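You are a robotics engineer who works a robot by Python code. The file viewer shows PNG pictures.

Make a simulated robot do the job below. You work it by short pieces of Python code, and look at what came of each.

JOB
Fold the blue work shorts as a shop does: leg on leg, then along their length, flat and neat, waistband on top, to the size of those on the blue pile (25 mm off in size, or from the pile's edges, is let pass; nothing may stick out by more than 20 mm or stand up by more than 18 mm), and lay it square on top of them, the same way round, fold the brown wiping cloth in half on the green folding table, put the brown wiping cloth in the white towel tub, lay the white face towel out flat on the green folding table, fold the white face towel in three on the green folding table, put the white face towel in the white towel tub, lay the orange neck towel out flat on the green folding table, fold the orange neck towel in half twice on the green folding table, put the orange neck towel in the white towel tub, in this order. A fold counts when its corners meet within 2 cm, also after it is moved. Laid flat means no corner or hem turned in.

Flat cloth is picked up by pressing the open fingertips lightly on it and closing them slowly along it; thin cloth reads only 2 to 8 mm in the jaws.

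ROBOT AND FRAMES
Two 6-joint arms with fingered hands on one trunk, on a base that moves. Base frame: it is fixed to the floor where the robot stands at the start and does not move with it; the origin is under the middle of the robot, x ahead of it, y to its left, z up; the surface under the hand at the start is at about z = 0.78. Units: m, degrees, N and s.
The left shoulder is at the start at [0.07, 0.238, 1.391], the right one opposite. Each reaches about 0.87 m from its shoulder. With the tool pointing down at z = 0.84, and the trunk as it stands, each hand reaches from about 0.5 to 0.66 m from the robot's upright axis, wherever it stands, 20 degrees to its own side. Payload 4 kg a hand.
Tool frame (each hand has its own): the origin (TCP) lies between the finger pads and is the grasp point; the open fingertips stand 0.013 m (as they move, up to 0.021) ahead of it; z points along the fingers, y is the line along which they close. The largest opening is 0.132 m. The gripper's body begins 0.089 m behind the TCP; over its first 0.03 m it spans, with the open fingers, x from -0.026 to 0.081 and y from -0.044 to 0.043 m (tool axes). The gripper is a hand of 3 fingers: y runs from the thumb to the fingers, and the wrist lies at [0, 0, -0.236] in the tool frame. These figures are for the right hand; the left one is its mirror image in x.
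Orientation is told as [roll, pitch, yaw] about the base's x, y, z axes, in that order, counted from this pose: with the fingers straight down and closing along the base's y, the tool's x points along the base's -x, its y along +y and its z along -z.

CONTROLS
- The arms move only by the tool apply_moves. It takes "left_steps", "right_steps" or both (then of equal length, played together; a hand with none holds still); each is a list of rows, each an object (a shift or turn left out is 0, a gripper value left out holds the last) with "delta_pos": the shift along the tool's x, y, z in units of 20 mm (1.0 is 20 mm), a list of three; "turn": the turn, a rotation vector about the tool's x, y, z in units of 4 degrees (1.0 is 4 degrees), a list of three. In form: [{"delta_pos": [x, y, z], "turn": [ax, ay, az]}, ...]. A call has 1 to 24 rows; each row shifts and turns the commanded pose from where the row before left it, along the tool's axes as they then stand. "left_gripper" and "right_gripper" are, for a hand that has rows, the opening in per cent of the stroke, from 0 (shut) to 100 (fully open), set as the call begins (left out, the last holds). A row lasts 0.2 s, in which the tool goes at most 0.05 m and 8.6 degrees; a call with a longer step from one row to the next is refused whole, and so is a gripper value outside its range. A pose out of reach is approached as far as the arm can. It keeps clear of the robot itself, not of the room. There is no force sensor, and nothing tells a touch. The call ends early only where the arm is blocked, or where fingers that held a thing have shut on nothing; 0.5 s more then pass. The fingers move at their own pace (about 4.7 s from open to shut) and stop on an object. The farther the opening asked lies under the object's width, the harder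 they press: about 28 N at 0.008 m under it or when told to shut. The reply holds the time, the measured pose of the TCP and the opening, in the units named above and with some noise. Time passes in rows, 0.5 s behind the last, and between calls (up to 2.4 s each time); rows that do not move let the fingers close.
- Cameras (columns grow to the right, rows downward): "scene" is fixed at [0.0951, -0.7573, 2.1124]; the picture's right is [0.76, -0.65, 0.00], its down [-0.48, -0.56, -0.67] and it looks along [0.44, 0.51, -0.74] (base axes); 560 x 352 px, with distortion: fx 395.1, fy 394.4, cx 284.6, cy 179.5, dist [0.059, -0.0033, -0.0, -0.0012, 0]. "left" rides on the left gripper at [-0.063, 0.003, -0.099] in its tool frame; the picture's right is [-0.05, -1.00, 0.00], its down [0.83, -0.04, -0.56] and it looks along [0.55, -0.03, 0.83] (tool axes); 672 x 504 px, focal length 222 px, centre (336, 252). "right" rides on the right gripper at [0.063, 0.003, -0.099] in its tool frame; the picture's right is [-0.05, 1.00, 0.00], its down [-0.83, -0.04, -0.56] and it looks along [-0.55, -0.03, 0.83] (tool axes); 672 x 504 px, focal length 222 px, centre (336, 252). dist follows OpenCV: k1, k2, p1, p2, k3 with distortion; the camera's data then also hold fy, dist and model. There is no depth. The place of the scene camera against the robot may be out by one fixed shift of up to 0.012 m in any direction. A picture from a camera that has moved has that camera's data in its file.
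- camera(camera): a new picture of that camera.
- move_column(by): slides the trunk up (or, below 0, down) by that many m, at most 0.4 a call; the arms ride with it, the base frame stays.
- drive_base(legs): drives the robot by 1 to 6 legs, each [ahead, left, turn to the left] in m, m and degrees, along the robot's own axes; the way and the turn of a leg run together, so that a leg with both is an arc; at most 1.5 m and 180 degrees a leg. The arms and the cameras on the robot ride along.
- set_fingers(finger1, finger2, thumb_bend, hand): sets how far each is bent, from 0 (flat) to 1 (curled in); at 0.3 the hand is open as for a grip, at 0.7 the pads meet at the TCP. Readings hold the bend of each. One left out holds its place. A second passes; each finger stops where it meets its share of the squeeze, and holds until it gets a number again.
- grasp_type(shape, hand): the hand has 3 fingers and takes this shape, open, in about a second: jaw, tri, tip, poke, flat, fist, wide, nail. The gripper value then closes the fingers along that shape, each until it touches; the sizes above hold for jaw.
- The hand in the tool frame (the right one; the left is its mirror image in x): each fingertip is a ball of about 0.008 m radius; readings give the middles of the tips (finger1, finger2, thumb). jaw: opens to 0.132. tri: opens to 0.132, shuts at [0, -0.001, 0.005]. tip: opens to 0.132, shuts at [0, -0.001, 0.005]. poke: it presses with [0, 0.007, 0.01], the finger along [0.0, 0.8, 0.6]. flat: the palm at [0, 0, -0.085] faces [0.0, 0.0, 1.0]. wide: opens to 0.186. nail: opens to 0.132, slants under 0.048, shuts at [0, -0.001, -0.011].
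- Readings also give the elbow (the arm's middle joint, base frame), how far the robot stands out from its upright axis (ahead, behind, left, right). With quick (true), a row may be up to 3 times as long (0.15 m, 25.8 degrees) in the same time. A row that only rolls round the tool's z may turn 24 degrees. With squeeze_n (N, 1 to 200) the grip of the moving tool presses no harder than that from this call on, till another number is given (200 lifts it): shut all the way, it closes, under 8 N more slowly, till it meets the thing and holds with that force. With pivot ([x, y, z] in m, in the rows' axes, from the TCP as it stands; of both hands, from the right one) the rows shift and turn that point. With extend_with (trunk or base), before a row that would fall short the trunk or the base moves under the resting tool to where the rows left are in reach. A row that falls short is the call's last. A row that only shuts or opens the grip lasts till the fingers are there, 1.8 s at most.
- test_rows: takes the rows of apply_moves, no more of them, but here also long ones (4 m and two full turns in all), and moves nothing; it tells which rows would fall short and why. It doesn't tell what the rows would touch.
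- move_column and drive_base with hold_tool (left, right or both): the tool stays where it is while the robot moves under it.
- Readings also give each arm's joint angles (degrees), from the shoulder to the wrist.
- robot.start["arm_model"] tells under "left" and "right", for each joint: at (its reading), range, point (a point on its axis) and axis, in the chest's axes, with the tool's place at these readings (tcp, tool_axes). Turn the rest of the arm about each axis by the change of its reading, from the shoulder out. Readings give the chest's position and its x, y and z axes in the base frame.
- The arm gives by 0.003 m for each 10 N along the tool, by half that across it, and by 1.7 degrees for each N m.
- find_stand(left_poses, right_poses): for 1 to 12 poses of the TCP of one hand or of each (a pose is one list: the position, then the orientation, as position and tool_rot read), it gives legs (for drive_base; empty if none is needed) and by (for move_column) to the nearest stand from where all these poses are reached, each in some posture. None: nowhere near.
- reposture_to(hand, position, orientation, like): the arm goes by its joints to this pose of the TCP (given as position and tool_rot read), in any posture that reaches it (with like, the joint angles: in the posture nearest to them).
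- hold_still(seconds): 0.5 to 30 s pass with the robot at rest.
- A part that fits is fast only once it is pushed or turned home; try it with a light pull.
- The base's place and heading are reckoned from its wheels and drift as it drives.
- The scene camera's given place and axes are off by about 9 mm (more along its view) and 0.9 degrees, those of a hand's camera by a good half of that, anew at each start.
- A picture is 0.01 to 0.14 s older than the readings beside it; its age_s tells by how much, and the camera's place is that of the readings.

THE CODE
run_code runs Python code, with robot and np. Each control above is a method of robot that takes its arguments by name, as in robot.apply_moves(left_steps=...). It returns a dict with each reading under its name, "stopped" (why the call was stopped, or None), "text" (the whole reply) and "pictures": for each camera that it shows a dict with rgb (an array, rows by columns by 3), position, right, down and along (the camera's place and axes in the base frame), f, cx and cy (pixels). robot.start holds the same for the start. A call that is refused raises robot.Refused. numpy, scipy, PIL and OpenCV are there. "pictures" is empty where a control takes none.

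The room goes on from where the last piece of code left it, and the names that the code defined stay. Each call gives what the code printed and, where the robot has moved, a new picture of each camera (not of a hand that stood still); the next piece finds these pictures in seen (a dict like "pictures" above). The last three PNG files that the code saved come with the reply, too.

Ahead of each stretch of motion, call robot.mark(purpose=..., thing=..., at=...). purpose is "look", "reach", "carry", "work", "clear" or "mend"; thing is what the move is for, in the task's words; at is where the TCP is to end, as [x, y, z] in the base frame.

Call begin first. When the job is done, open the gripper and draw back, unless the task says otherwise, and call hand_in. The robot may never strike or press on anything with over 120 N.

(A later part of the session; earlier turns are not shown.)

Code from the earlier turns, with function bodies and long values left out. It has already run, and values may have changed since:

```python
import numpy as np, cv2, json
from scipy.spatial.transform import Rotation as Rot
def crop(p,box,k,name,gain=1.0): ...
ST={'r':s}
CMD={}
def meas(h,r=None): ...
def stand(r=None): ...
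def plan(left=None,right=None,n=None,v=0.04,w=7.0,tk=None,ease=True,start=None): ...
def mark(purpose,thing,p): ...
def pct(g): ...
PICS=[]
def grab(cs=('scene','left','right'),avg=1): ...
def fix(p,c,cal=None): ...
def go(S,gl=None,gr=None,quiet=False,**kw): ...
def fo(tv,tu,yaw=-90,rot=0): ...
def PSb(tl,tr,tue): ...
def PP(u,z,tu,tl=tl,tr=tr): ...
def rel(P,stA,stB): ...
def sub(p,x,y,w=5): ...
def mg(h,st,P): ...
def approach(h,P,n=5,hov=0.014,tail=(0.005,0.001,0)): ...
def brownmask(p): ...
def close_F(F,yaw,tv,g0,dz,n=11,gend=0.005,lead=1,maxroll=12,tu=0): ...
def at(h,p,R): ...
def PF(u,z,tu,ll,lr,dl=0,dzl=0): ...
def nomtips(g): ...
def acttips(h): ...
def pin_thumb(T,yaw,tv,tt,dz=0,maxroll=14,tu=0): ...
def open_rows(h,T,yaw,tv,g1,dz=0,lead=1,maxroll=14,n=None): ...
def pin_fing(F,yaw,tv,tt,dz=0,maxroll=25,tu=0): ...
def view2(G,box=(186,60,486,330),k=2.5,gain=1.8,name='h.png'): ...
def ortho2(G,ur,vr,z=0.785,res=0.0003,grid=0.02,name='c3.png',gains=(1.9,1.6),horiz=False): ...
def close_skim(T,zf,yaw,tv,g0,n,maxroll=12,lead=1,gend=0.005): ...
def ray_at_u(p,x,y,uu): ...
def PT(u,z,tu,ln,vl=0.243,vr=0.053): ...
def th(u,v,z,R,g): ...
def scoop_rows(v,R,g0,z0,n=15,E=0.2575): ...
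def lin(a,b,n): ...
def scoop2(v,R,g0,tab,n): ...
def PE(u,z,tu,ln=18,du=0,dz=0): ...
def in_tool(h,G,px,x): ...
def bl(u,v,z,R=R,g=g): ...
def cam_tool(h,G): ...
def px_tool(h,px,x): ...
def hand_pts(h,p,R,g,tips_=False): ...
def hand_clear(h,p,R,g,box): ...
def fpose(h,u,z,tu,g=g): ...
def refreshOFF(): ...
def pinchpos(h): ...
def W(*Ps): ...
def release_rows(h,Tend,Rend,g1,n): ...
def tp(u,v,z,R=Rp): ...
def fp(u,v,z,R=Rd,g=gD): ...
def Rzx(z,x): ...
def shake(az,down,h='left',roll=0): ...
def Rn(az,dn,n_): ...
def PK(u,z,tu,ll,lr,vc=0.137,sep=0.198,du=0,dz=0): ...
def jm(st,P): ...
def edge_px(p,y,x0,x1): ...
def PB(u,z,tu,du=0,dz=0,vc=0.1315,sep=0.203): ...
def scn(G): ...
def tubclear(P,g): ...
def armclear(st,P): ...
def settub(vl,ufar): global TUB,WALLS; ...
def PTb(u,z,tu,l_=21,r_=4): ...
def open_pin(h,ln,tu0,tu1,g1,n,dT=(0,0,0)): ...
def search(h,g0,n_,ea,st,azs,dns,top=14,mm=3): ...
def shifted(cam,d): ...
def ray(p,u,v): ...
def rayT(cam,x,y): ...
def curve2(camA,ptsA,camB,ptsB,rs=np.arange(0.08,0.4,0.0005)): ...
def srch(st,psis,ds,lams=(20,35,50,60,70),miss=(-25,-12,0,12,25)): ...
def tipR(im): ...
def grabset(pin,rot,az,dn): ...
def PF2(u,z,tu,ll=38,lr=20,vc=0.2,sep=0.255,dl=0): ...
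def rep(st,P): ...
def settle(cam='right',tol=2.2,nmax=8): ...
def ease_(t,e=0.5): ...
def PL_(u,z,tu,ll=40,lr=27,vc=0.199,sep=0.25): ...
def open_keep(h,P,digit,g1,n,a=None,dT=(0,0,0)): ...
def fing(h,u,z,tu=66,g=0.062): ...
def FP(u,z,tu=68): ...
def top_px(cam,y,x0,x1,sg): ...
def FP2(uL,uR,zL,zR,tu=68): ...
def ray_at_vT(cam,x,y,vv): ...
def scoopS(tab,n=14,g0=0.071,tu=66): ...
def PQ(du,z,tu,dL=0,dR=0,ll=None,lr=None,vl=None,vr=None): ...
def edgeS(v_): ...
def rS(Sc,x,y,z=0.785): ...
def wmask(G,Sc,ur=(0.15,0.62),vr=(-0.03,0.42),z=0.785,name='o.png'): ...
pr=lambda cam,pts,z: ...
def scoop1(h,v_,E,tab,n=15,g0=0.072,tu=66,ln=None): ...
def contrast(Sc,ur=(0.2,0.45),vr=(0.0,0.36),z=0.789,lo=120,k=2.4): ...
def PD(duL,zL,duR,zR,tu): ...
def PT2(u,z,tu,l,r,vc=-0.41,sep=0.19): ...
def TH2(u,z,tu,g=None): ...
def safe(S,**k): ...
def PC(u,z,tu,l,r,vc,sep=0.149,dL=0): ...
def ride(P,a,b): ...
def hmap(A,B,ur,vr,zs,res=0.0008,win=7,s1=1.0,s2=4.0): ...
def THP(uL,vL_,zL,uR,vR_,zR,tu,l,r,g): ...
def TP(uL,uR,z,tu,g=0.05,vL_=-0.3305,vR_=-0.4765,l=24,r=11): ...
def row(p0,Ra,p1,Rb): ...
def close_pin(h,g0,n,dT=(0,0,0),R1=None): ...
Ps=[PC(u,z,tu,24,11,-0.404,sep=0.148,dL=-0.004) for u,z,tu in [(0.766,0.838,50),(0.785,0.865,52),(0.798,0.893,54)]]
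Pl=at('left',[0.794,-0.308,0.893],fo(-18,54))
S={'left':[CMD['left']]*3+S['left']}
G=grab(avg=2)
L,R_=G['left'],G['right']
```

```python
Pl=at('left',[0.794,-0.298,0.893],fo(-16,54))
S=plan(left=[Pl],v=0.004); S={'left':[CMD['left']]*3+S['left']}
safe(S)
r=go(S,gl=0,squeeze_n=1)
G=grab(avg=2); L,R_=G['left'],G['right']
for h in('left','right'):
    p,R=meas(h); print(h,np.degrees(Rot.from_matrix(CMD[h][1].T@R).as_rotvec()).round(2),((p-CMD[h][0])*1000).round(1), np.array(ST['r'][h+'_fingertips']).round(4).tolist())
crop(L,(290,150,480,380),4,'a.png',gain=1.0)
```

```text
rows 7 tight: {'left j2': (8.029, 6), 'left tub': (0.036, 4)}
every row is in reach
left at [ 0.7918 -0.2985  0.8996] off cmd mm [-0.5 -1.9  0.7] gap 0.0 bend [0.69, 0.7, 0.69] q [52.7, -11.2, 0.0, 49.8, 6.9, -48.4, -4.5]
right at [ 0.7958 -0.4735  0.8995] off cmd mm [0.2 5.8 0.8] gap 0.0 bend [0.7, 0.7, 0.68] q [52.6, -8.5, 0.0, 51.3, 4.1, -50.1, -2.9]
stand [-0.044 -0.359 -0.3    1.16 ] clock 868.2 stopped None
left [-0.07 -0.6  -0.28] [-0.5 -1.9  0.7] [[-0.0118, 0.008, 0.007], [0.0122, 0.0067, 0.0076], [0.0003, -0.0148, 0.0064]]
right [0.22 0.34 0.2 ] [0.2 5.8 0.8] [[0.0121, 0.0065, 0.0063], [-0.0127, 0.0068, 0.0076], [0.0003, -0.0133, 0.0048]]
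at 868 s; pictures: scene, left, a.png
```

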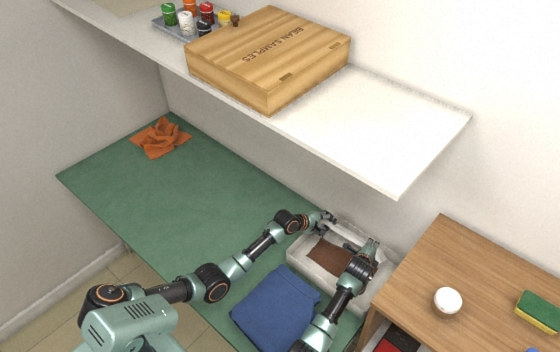

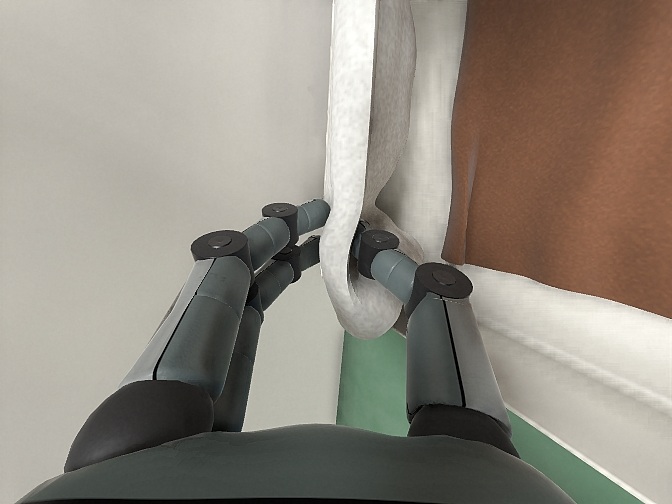

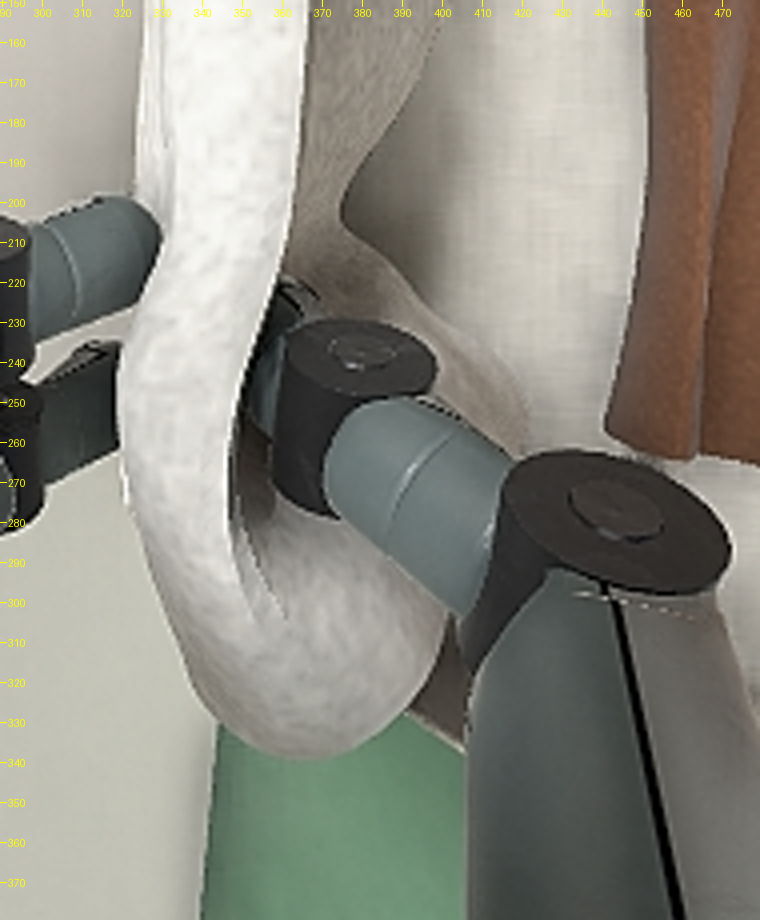

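```python
Pl=at('left',[0.794,-0.279,0.893],fo(-12,54))
S=plan(left=[Pl],v=0.005)
safe(S); print(tubclear({'left':Pl},0.003))
r=go(S)
G=grab(avg=2); L,R_=G['left'],G['right']
for h in('left','right'):
    p,R=meas(h); print(h,np.degrees(Rot.from_matrix(CMD[h][1].T@R).as_rotvec()).round(2),((p-CMD[h][0])*1000).round(1), np.array(ST['r'][h+'_fingertips']).round(4).tolist())
crop(L,(290,150,480,380),4,'a.png',gain=1.0)
crop(G['scene'],(280,170,420,320),7,'c.png')
```

```text
rows 6 tight: {'left j2': (7.937, 5), 'left tub': (0.036, 0)}
every row is in reach
{'near': 0.093, 'left': 0.035, 'right': 0.256, 'far': 0.074, 'floor': 0.097}
left at [ 0.792  -0.2807  0.8997] off cmd mm [-0.2 -2.8  0.7] gap 0.0 bend [0.69, 0.7, 0.69] q [51.9, -11.2, 0.0, 51.8, 1.5, -49.4, -1.0]
right at [ 0.7957 -0.4728  0.8994] off cmd mm [0.1 6.5 0.7] gap 0.0 bend [0.7, 0.7, 0.68] q [52.6, -8.5, 0.0, 51.3, 4.1, -50.0, -2.8]
stand [-0.044 -0.359 -0.3    1.16 ] clock 870.2 stopped None
left [-0.06 -0.61 -0.28] [-0.2 -2.8  0.7] [[-0.0118, 0.008, 0.007], [0.0122, 0.0067, 0.0076], [0.0003, -0.0148, 0.0064]]
right [0.23 0.48 0.22] [0.1 6.5 0.7] [[0.0121, 0.0065, 0.0063], [-0.0127, 0.0068, 0.0076], [0.0003, -0.0133, 0.0048]]
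at 870 s; pictures: scene, left, a.png, c.png
```

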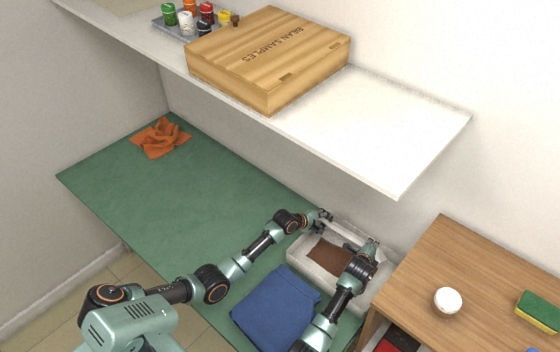

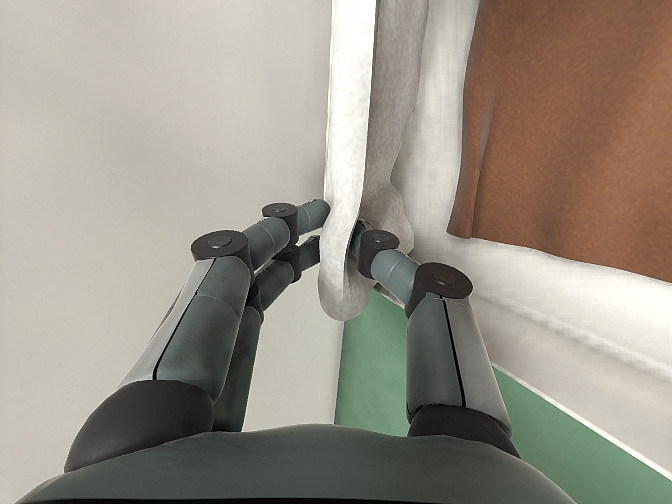

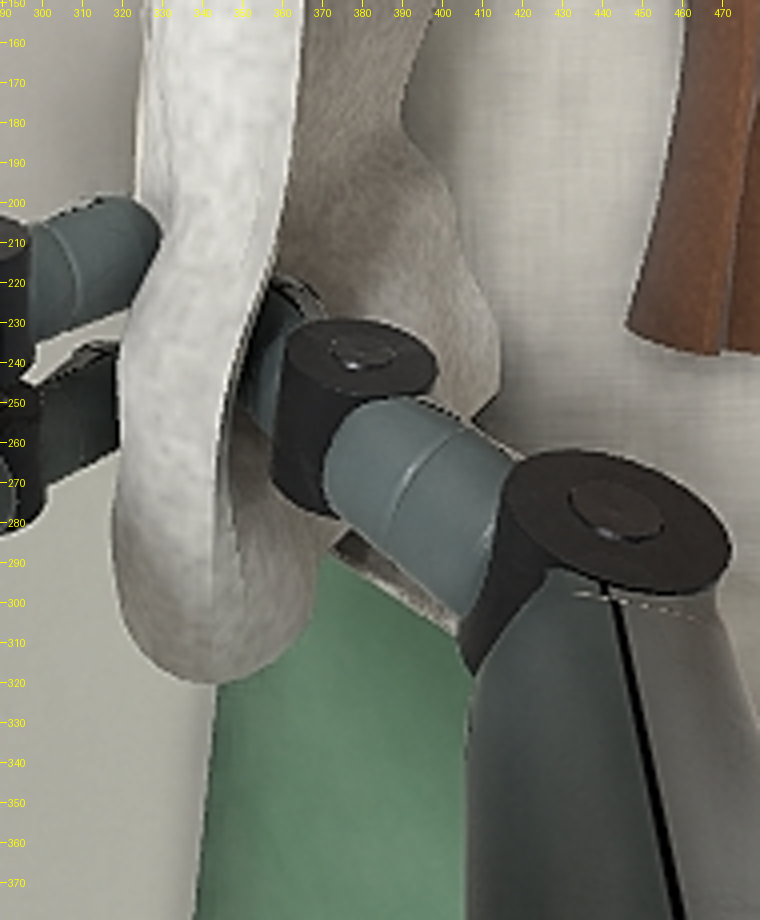

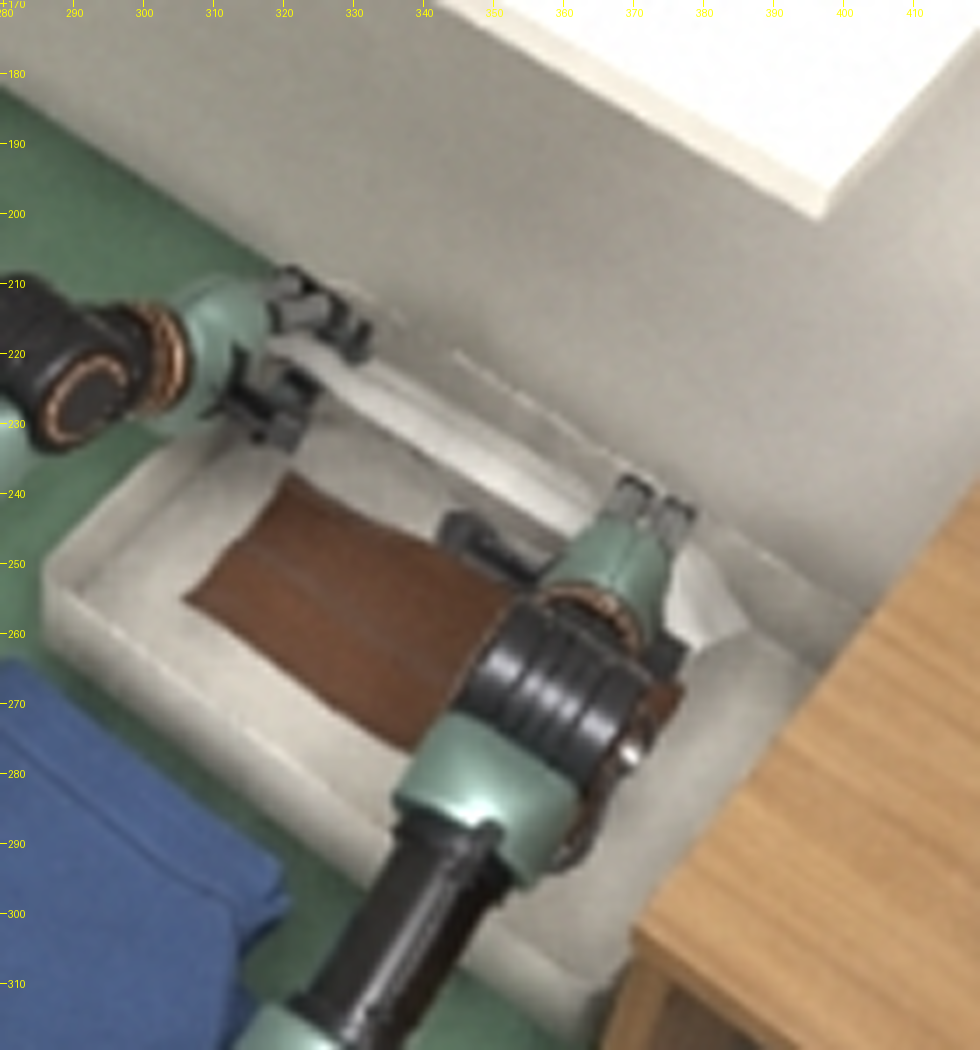

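```python
Pl=at('left',[0.794,-0.287,0.893],fo(-10,54))
S=plan(left=[Pl],n=3); S={'left':S['left']+[S['left'][-1]]*2}; safe(S)
r=go(S,gl=0,squeeze_n=200)
Pr=at('right',[0.798,-0.514,0.893],fo(5,54))
S=plan(right=[Pr],v=0.006); S={'right':[CMD['right']]*2+S['right']}
safe(S); print(tubclear({'right':Pr},0.003))
mark('mend','white face towel',Pr[0])
r=go(S,gr=0,squeeze_n=1)
G=grab(avg=2); L,R_=G['left'],G['right']
for h in('left','right'):
    p,R=meas(h); print(h,np.degrees(Rot.from_matrix(CMD[h][1].T@R).as_rotvec()).round(2),((p-CMD[h][0])*1000).round(1), np.array(ST['r'][h+'_fingertips']).round(4).tolist())
crop(R_,(200,150,390,380),4,'a.png',gain=1.2)
crop(G['scene'],(280,170,420,320),7,'c.png')
```

```text
rows 5 tight: {'left j2': (6.363, 4), 'left tub': (0.037, 4)}
every row is in reach
left at [ 0.792  -0.2861  0.8998] off cmd mm [-0.2 -0.1  0.8] gap 0.0 bend [0.71, 0.71, 0.69] q [52.1, -12.8, 0.0, 51.3, -3.8, -49.2, 2.5]
right at [ 0.7959 -0.4748  0.8994] off cmd mm [0.3 4.5 0.7] gap 0.0 bend [0.7, 0.7, 0.68] q [52.6, -8.4, 0.0, 51.3, 4.0, -50.1, -2.9]
stand [-0.044 -0.359 -0.3    1.16 ] clock 871.9 stopped None
rows 10 tight: {'right j2': (10.809, 0), 'right cab': (0.021, 9), 'right tub': (0.036, 0)}
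every row is in reach
{'near': 0.095, 'left': 0.226, 'right': 0.052, 'far': 0.073, 'floor': 0.097}
left at [ 0.7915 -0.2892  0.8998] off cmd mm [-0.7 -3.1  0.8] gap 0.0 bend [0.71, 0.71, 0.69] q [52.2, -13.0, 0.0, 51.1, -3.8, -49.1, 2.6]
right at [ 0.795  -0.5078  0.899 ] off cmd mm [-0.5  6.9  0.3] gap 0.0 bend [0.7, 0.7, 0.68] q [51.2, -7.6, 0.0, 54.1, -2.4, -51.1, 0.8]
stand [-0.044 -0.359 -0.3    1.16 ] clock 874.3 stopped None
left [-0.08 -0.38 -0.39] [-0.7 -3.1  0.8] [[-0.0125, 0.0062, 0.0056], [0.0115, 0.005, 0.0065], [0.0001, -0.0117, 0.004]]
right [-0.07  0.52 -0.05] [-0.5  6.9  0.3] [[0.012, 0.0082, 0.0057], [-0.012, 0.0072, 0.0062], [0.0003, -0.0147, 0.0057]]
at 874 s; pictures: scene, right, left, a.png, c.png
```

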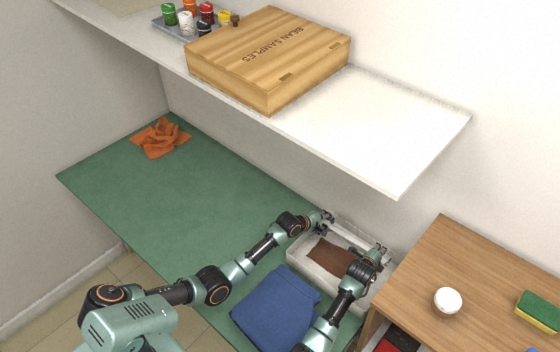

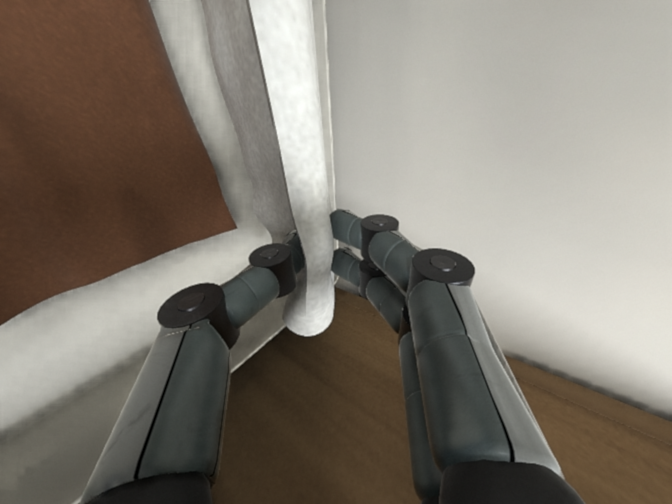

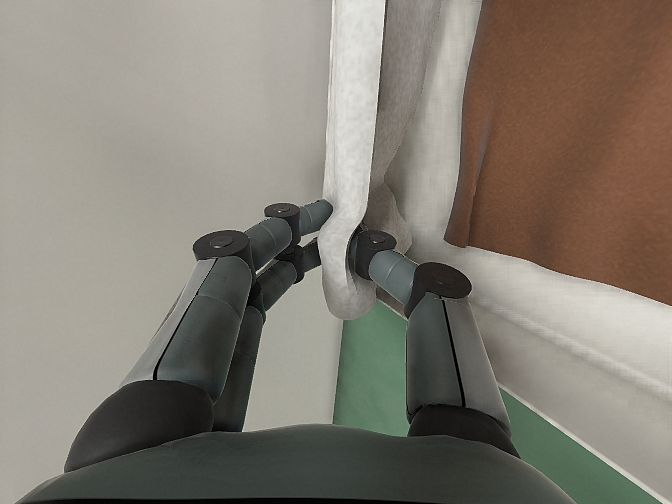

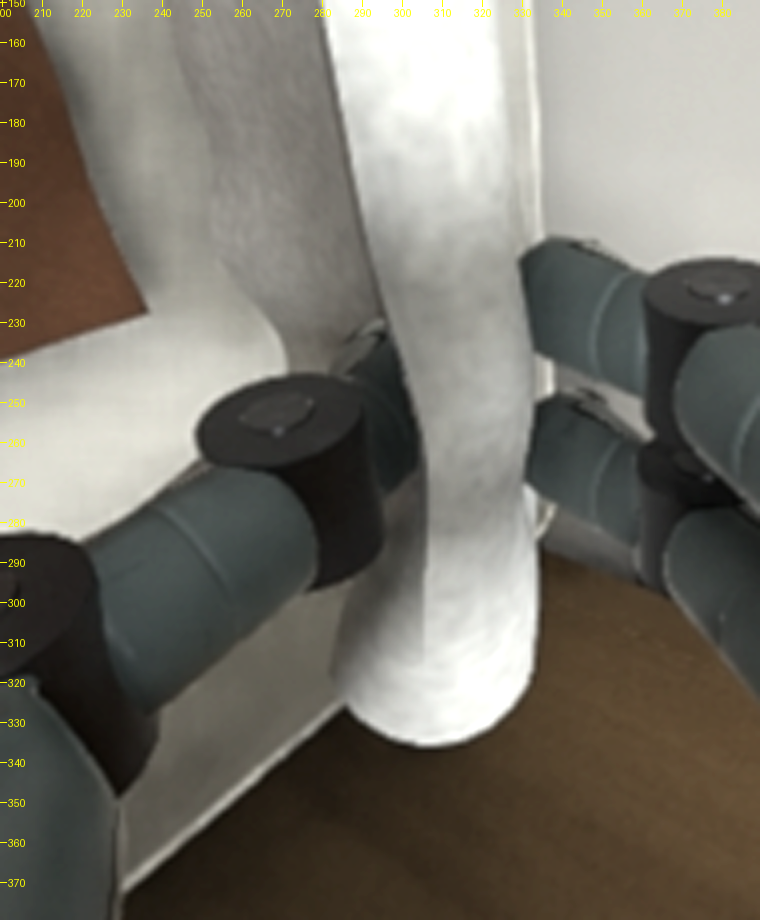

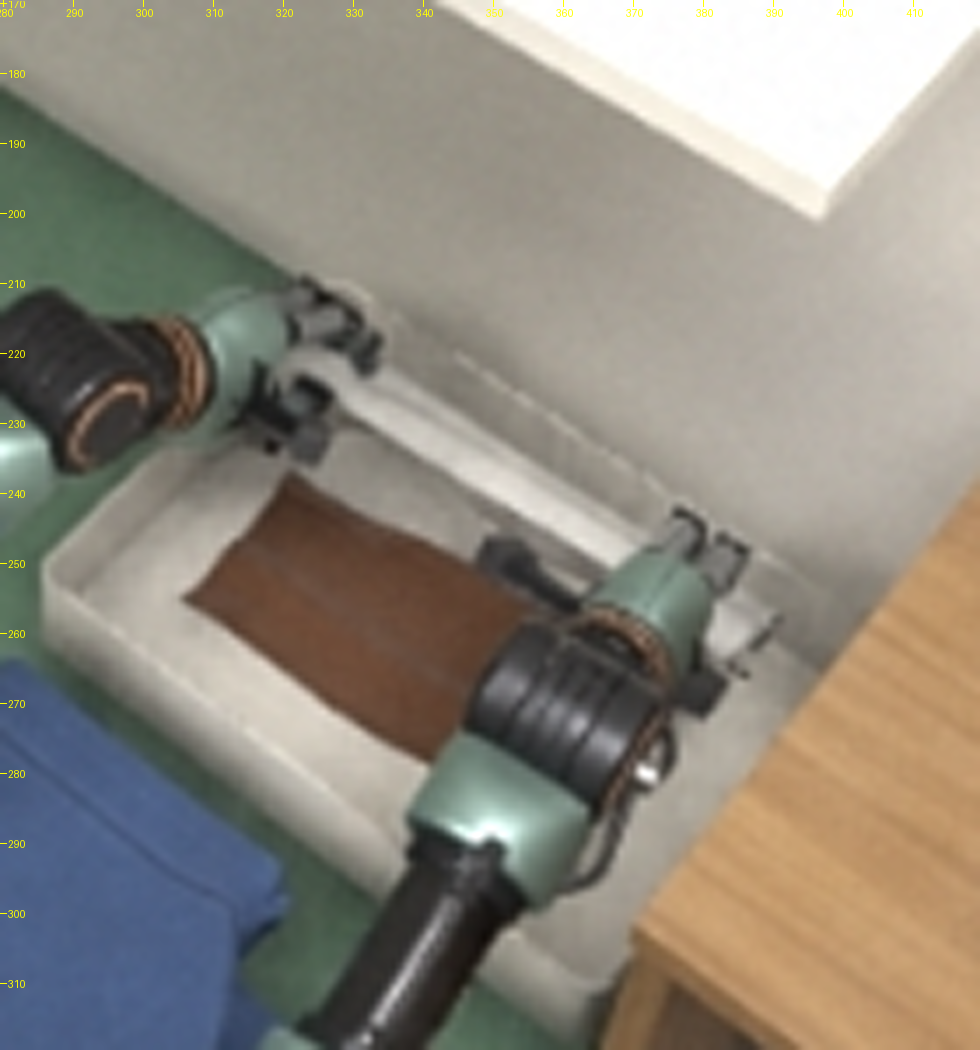

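```python
Pr=at('right',[0.798,-0.525,0.893],fo(2,54))
S=plan(right=[Pr],v=0.005); safe(S); r=go(S)
Pl=at('left',[0.794,-0.291,0.893],fo(-9,54))
S=plan(left=[Pl],n=3); safe(S); r=go(S,gl=0,squeeze_n=2)
G=grab(avg=3); L,R_=G['left'],G['right']; refreshOFF()
for h in('left','right'):
    p,R=meas(h); print(h,pinchpos(h),((p-CMD[h][0])*1000).round(1))
crop(R_,(150,0,390,380),3,'a.png',gain=1.3);crop(L,(290,0,530,380),3,'b.png',gain=1.15)
crop(G['scene'],(280,170,420,320),7,'c.png')
```

```text
rows 3 tight: {'right j2': (11.456, 2), 'right cab': (0.022, 0), 'right tub': (0.037, 0)}
every row is in reach
left at [ 0.7916 -0.2883  0.8999] off cmd mm [-0.6 -2.2  0.9] gap 0.0 bend [0.71, 0.71, 0.69] q [52.2, -12.9, 0.0, 51.2, -3.8, -49.1, 2.6]
right at [ 0.7953 -0.5196  0.8989] off cmd mm [-0.2  5.9  0.1] gap 0.0 bend [0.7, 0.7, 0.68] q [51.2, -7.6, 0.0, 54.3, -6.1, -51.4, 3.4]
stand [-0.044 -0.359 -0.3    1.16 ] clock 875.9 stopped None
rows 3 tight: {'left j2': (5.619, 2), 'left tub': (0.037, 2)}
every row is in reach
left at [ 0.7914 -0.2908  0.8998] off cmd mm [-0.8 -0.6  0.8] gap 0.0 bend [0.7, 0.71, 0.69] q [52.3, -13.7, 0.0, 50.8, -6.3, -49.1, 4.0]
right at [ 0.7953 -0.5208  0.899 ] off cmd mm [-0.2  4.7  0.2] gap 0.0 bend [0.7, 0.7, 0.68] q [51.2, -7.5, 0.0, 54.3, -6.2, -51.4, 3.4]
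stand [-0.044 -0.359 -0.3    1.16 ] clock 877.0 stopped None
left [ 0.7942 -0.2918  0.893 ] [-0.8 -0.6  0.8]
right [ 0.798  -0.5204  0.8928] [-0.2  4.7  0.2]
at 877 s; pictures: scene, right, a.png, b.png, c.png
```

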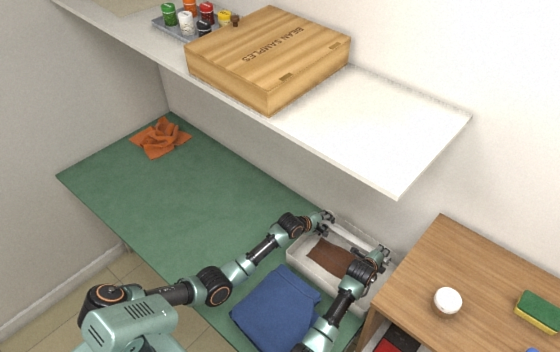

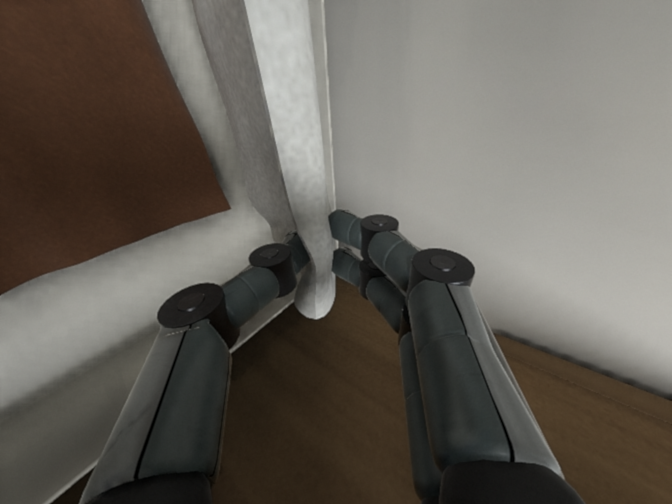

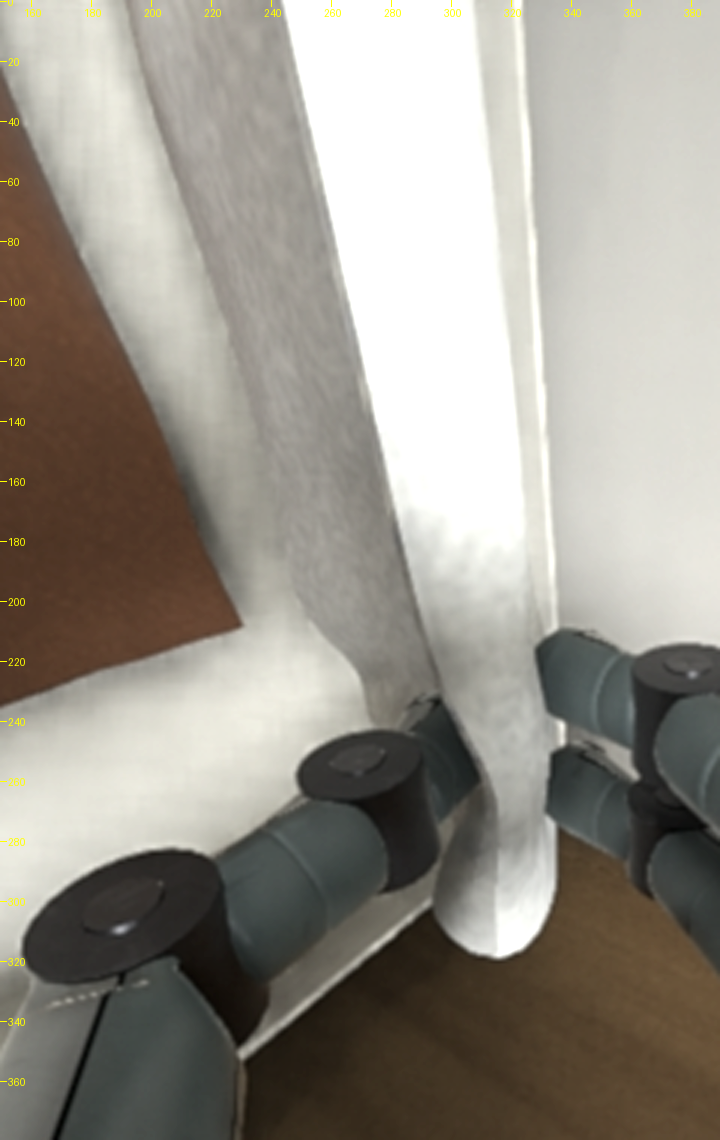

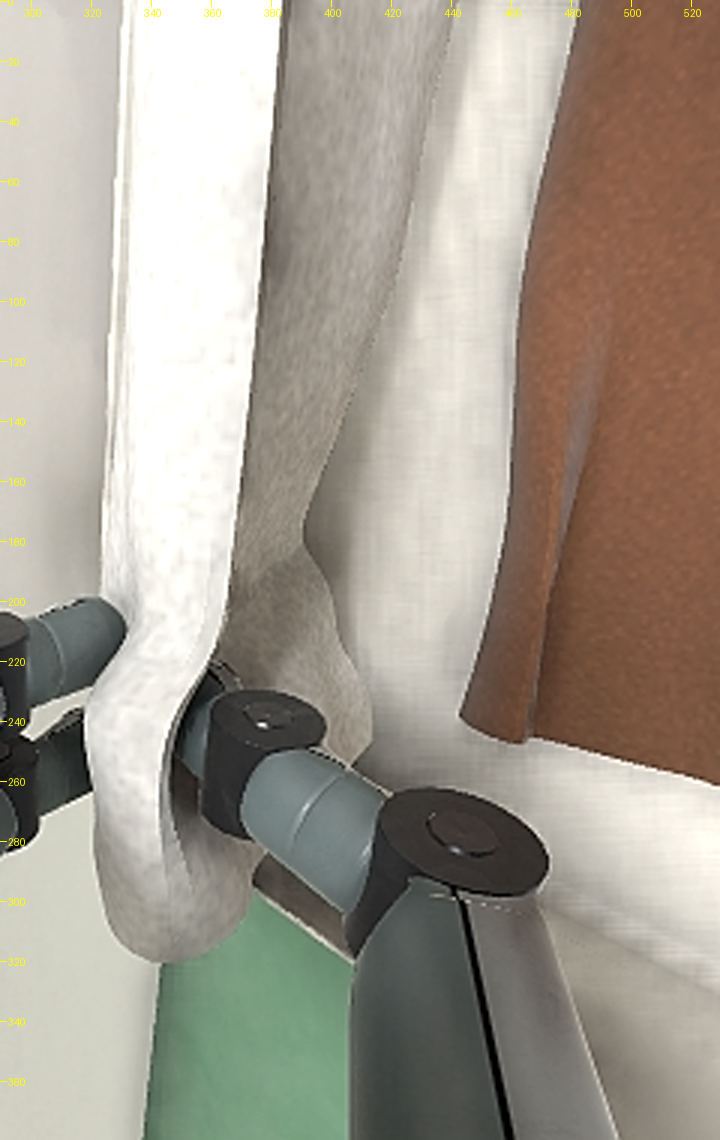

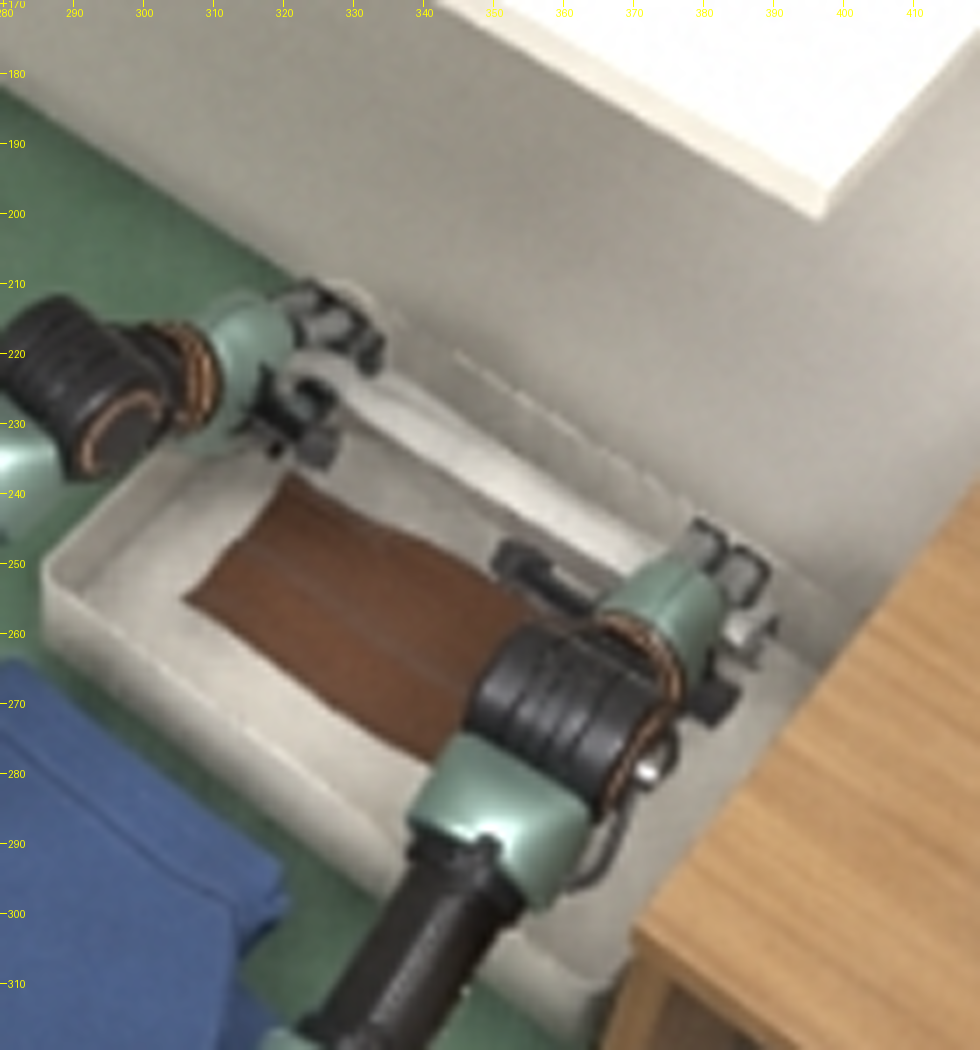

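```python
for z in(0.815,0.825,0.835):
    print(z,'L',pr(L,[(440,2),(425,80),(405,135),(390,178),(400,200),(413,240),(407,254)],z))
    print(z,'R',pr(R_,[(192,5),(225,110),(247,190),(270,228),(274,242)],z))
hemL=[(440,2),(432,40),(425,80),(415,110),(405,135),(390,178)]; hemR=[(192,5),(205,50),(225,110),(240,160),(247,190)]
for (u,z,tu) in [(0.815,0.895,57),(0.82,0.885,58),(0.815,0.87,56),(0.79,0.842,52),(0.765,0.822,48),(0.755,0.812,45)]:
    P=PC(u,z,tu,8,1,-0.407,sep=0.231,dL=-0.002); print((u,z,tu),rep(stand(),P),armclear(stand(),P),tubclear(P,0.003))
```

```text
0.815 L [[0.81, -0.414], [0.811, -0.378], [0.82, -0.346], [0.828, -0.315], [0.814, -0.3], [0.795, -0.272], [0.798, -0.258]]
0.815 R [[0.806, -0.411], [0.808, -0.454], [0.808, -0.502], [0.819, -0.536], [0.82, -0.55]]
0.825 L [[0.803, -0.409], [0.804, -0.375], [0.812, -0.345], [0.819, -0.316], [0.807, -0.302], [0.789, -0.276], [0.791, -0.263]]
0.825 R [[0.8, -0.414], [0.802, -0.454], [0.802, -0.499], [0.813, -0.531], [0.813, -0.544]]
0.835 L [[0.796, -0.404], [0.796, -0.372], [0.804, -0.345], [0.811, -0.318], [0.799, -0.304], [0.783, -0.28], [0.785, -0.268]]
0.835 R [[0.794, -0.417], [0.796, -0.455], [0.796, -0.496], [0.806, -0.526], [0.806, -0.538]]
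(0.815, 0.895, 57) l:[57, -13, 41, -8, -41, 6] m6 r:[54, -8, 46, -9, -44, 6] m11 ('cab', 0.028) {'near': 0.102, 'left': 0.047, 'right': 0.048, 'far': 0.06, 'floor': 0.096}
(0.82, 0.885, 58) l:[58, -13, 36, -9, -36, 7] m6 r:[55, -7, 42, -10, -40, 7] m11 ('cab', 0.028) {'near': 0.097, 'left': 0.04, 'right': 0.042, 'far': 0.051, 'floor': 0.085}
(0.815, 0.87, 56) l:[58, -13, 35, -8, -37, 7] m7 r:[55, -7, 41, -10, -41, 7] m11 ('cab', 0.028) {'near': 0.088, 'left': 0.035, 'right': 0.037, 'far': 0.047, 'floor': 0.072}
(0.79, 0.842, 52) l:[52, -13, 43, -8, -43, 6] m5 r:[50, -8, 48, -9, -46, 6] m10 ('cab', 0.028) {'near': 0.059, 'left': 0.028, 'right': 0.029, 'far': 0.056, 'floor': 0.047}
(0.765, 0.822, 48) l:[48, -14, 49, -8, -49, 5] m3 r:[46, -8, 54, -9, -52, 5] m9 ('cab', 0.029) {'near': 0.035, 'left': 0.019, 'right': 0.026, 'far': 0.078, 'floor': 0.028}
(0.755, 0.812, 45) l:[47, -14, 50, -8, -52, 6] m3 r:[46, -8, 54, -8, -55, 5] m9 ('cab', 0.029) {'near': 0.027, 'left': 0.016, 'right': 0.025, 'far': 0.087, 'floor': 0.019}
at 877 s; pictures: none, as the robot has not moved
```

```python
Ps=[PC(u,z,tu,9,1,-0.408,sep=0.231,dL=-0.002) for u,z,tu in [(0.818,0.885,57),(0.823,0.868,57),(0.814,0.853,55),(0.795,0.839,52),(0.776,0.826,49)]]
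S=plan(**W(*Ps),v=0.012); safe(S)
mark('carry','white face towel',[0.757,-0.405,0.815])
r=go(S)
G=grab(avg=3); L,R_=G['left'],G['right']
crop(R_,(200,0,440,380),3,'a.png',gain=1.2);crop(L,(240,0,480,380),3,'b.png',gain=1.0)
crop(G['scene'],(280,170,420,320),7,'c.png')
```

```text
rows 14 tight: {'left j2': (5.09, 13), 'left tub': (-0.025, 13), 'right j2': (10.098, 13), 'right cab': (0.023, 0), 'right tub': (-0.026, 13), 'right pile': (0.05, 13)}
every row is in reach
left at [ 0.7716 -0.2914  0.8343] off cmd mm [-0.3  0.1  1.2] gap 0.0 bend [0.7, 0.7, 0.69] q [48.7, -13.5, 0.0, 48.1, -6.3, -47.4, 4.4]
right at [ 0.7742 -0.5202  0.8333] off cmd mm [0.3 3.5 0.8] gap 0.0 bend [0.7, 0.7, 0.68] q [47.4, -8.1, 0.0, 52.0, -8.9, -50.3, 5.1]
stand [-0.044 -0.359 -0.3    1.16 ] clock 880.3 stopped None
at 880 s; pictures: scene, right, left, a.png, b.png, c.png
```

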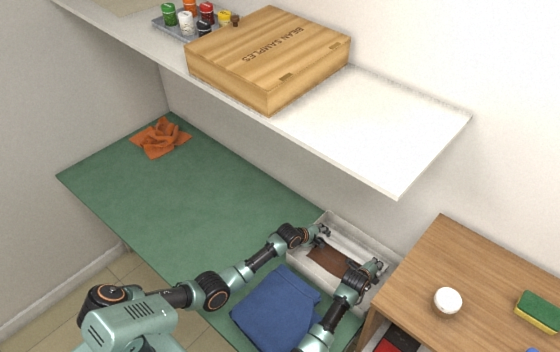

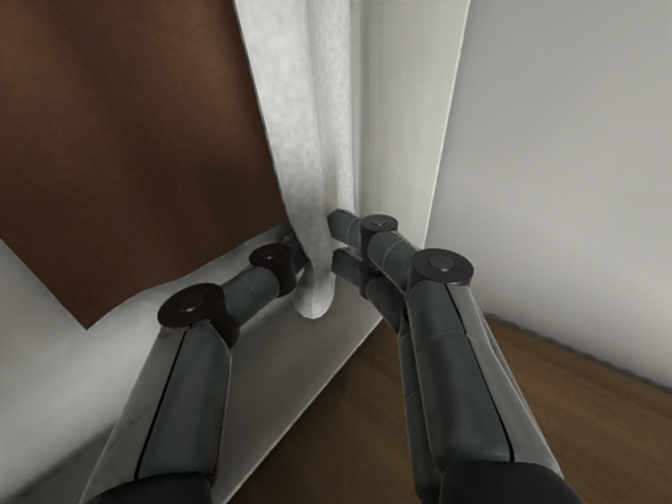

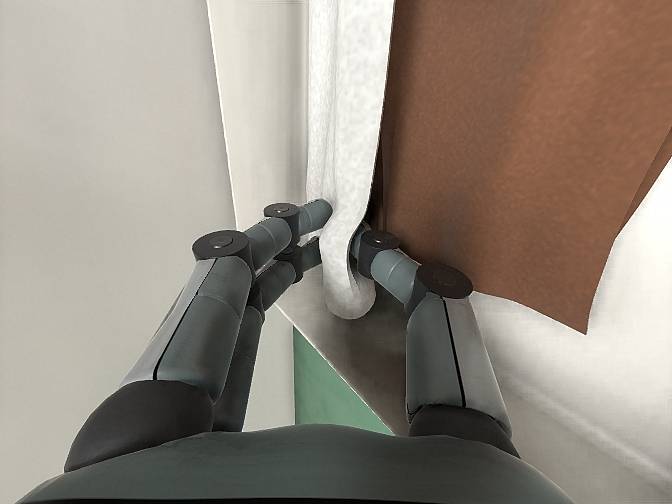

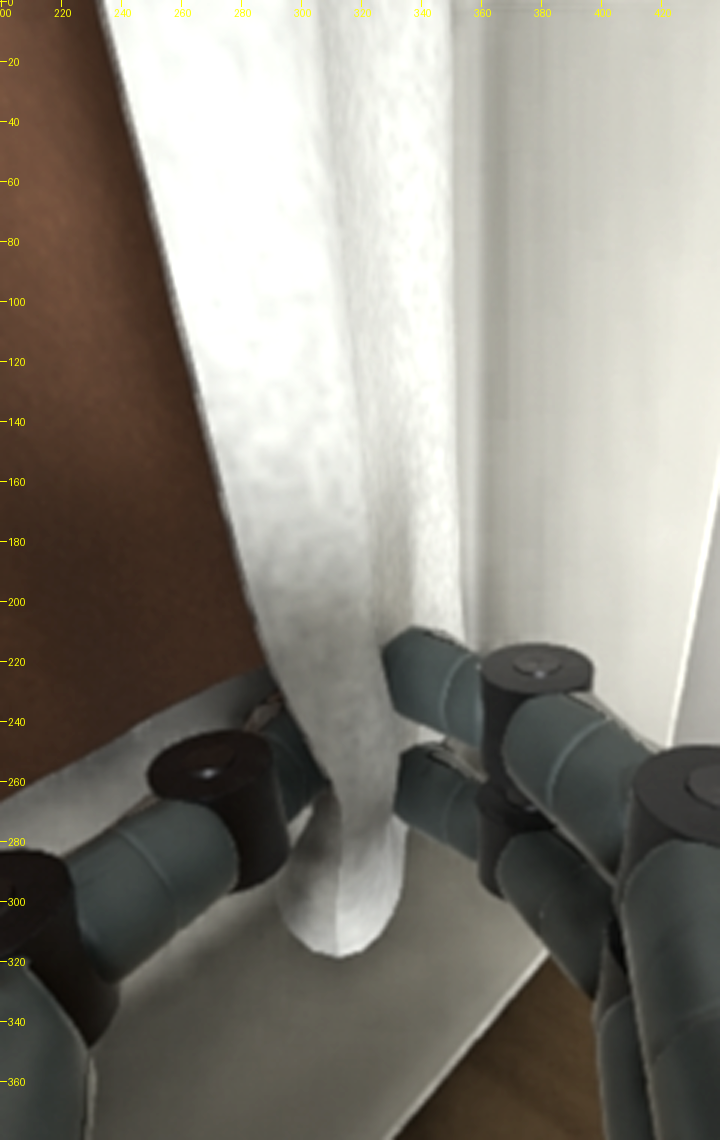

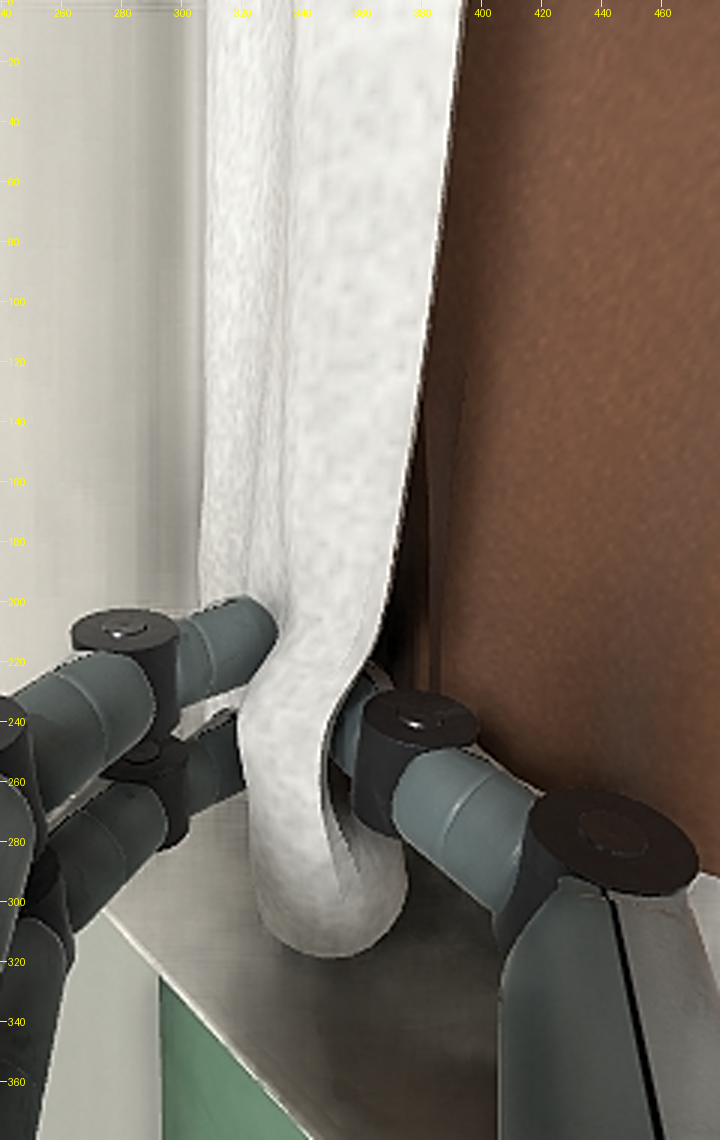

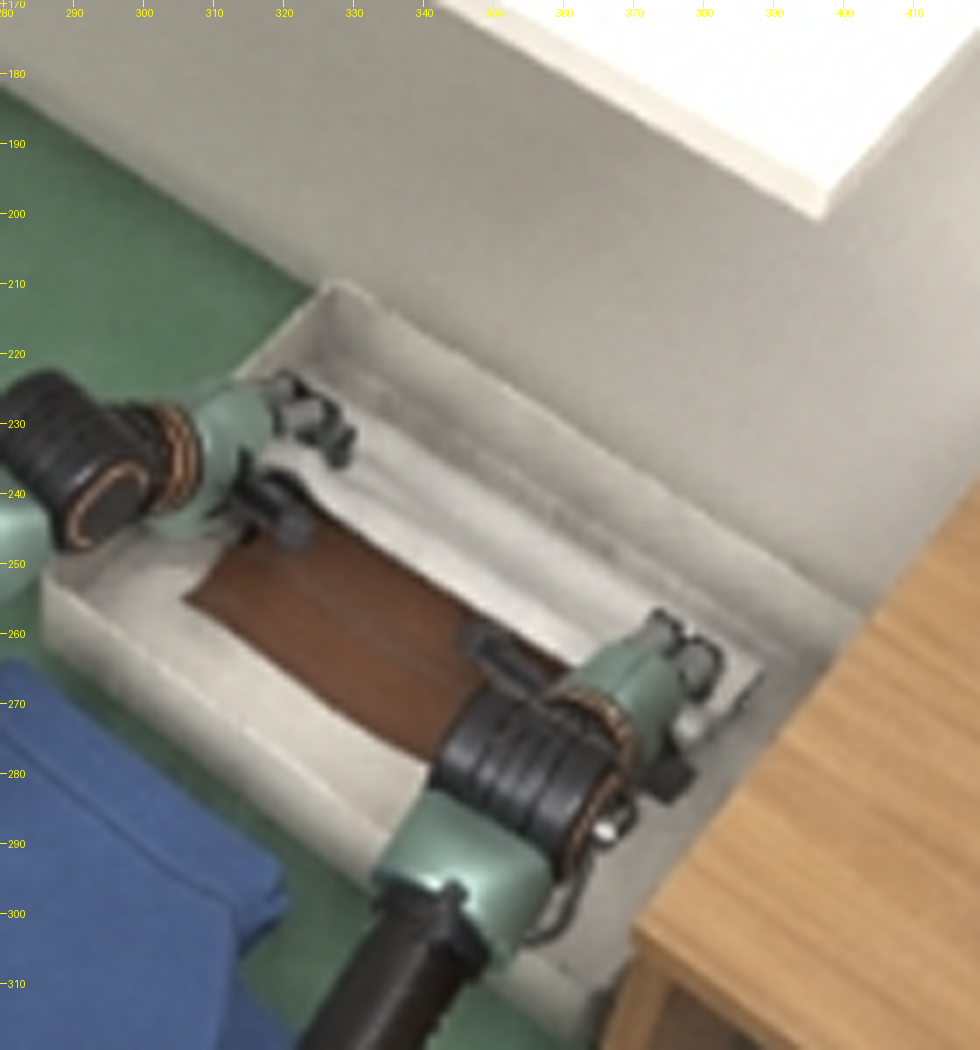

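```python
Pf=PC(0.765,0.817,46,9,1,-0.408,sep=0.231,dL=-0.002)
S=plan(**W(Pf),v=0.007); safe(S); r=go(S,quiet=True)
g1=0.05; S={}
for h,ln in(('left',-9),('right',1)):
    rows=open_keep(h,CMD[h],'thumb',g1,10)
    p,R=rows[-1]; T0=p+R@nomtips(g1)[2]
    for du,dz,tu in [(-0.005,-0.001,45),(-0.015,-0.002,43),(-0.028,-0.003,40),(-0.040,-0.003,37),(-0.047,-0.002,35),(-0.051,0.006,34),(-0.053,0.022,33)]:
        Ri=fo(ln,tu); rows.append((T0+[du,0,dz]-Ri@nomtips(g1)[2],Ri))
    S[h]=rows
for i in (9,12,14,16):
    P={h:S[h][i] for h in S}; print(i,tubclear(P,g1),jm(stand(),P),armclear(stand(),P))
safe(S)
mark('clear','white face towel',S['left'][14][0])
r=go({h:S[h][:15] for h in S},gl=pct(g1),gr=pct(g1),squeeze_n=200)
G=grab(avg=3); L,R_=G['left'],G['right']
crop(G['scene'],(280,170,420,320),7,'c.png')
```

```text
rows 2 tight: {'left j2': (4.793, 1), 'left tub': (-0.032, 1), 'right j2': (9.895, 1), 'right cab': (0.028, 1), 'right pile': (0.048, 1), 'right tub': (-0.032, 1)}
every row is in reach
9 {'near': 0.054, 'left': 0.025, 'right': 0.029, 'far': 0.05, 'floor': 0.021} 6.363993123883667 ('cab', 0.027)
12 {'near': 0.041, 'left': 0.028, 'right': 0.027, 'far': 0.071, 'floor': 0.019} 5.361111792430911 ('cab', 0.028)
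14 {'near': 0.038, 'left': 0.029, 'right': 0.026, 'far': 0.085, 'floor': 0.021} 5.17926973938177 ('cab', 0.028)
16 {'near': 0.037, 'left': 0.033, 'right': 0.034, 'far': 0.092, 'floor': 0.045} 5.234115589214536 ('cab', 0.028)
rows 17 tight: {'left j2': (4.793, 0), 'left tub': (-0.032, 0), 'right j2': (9.895, 0), 'right cab': (0.027, 8), 'right pile': (0.048, 0), 'right tub': (-0.032, 0)}
every row is in reach
left at [ 0.7328 -0.2897  0.8287] off cmd mm [-0.9  2.   0.1] gap 0.0502 bend [0.55, 0.55, 0.55] q [50.6, -13.6, 0.0, 50.9, -4.6, -66.0, 5.8]
right at [ 0.7349 -0.5215  0.8298] off cmd mm [-0.1  1.9  0.5] gap 0.0496 bend [0.55, 0.55, 0.55] q [49.3, -8.1, 0.0, 54.9, -7.2, -69.1, 4.1]
stand [-0.044 -0.359 -0.3    1.16 ] clock 885.4 stopped None
at 885 s; pictures: scene, right, left, c.png
```

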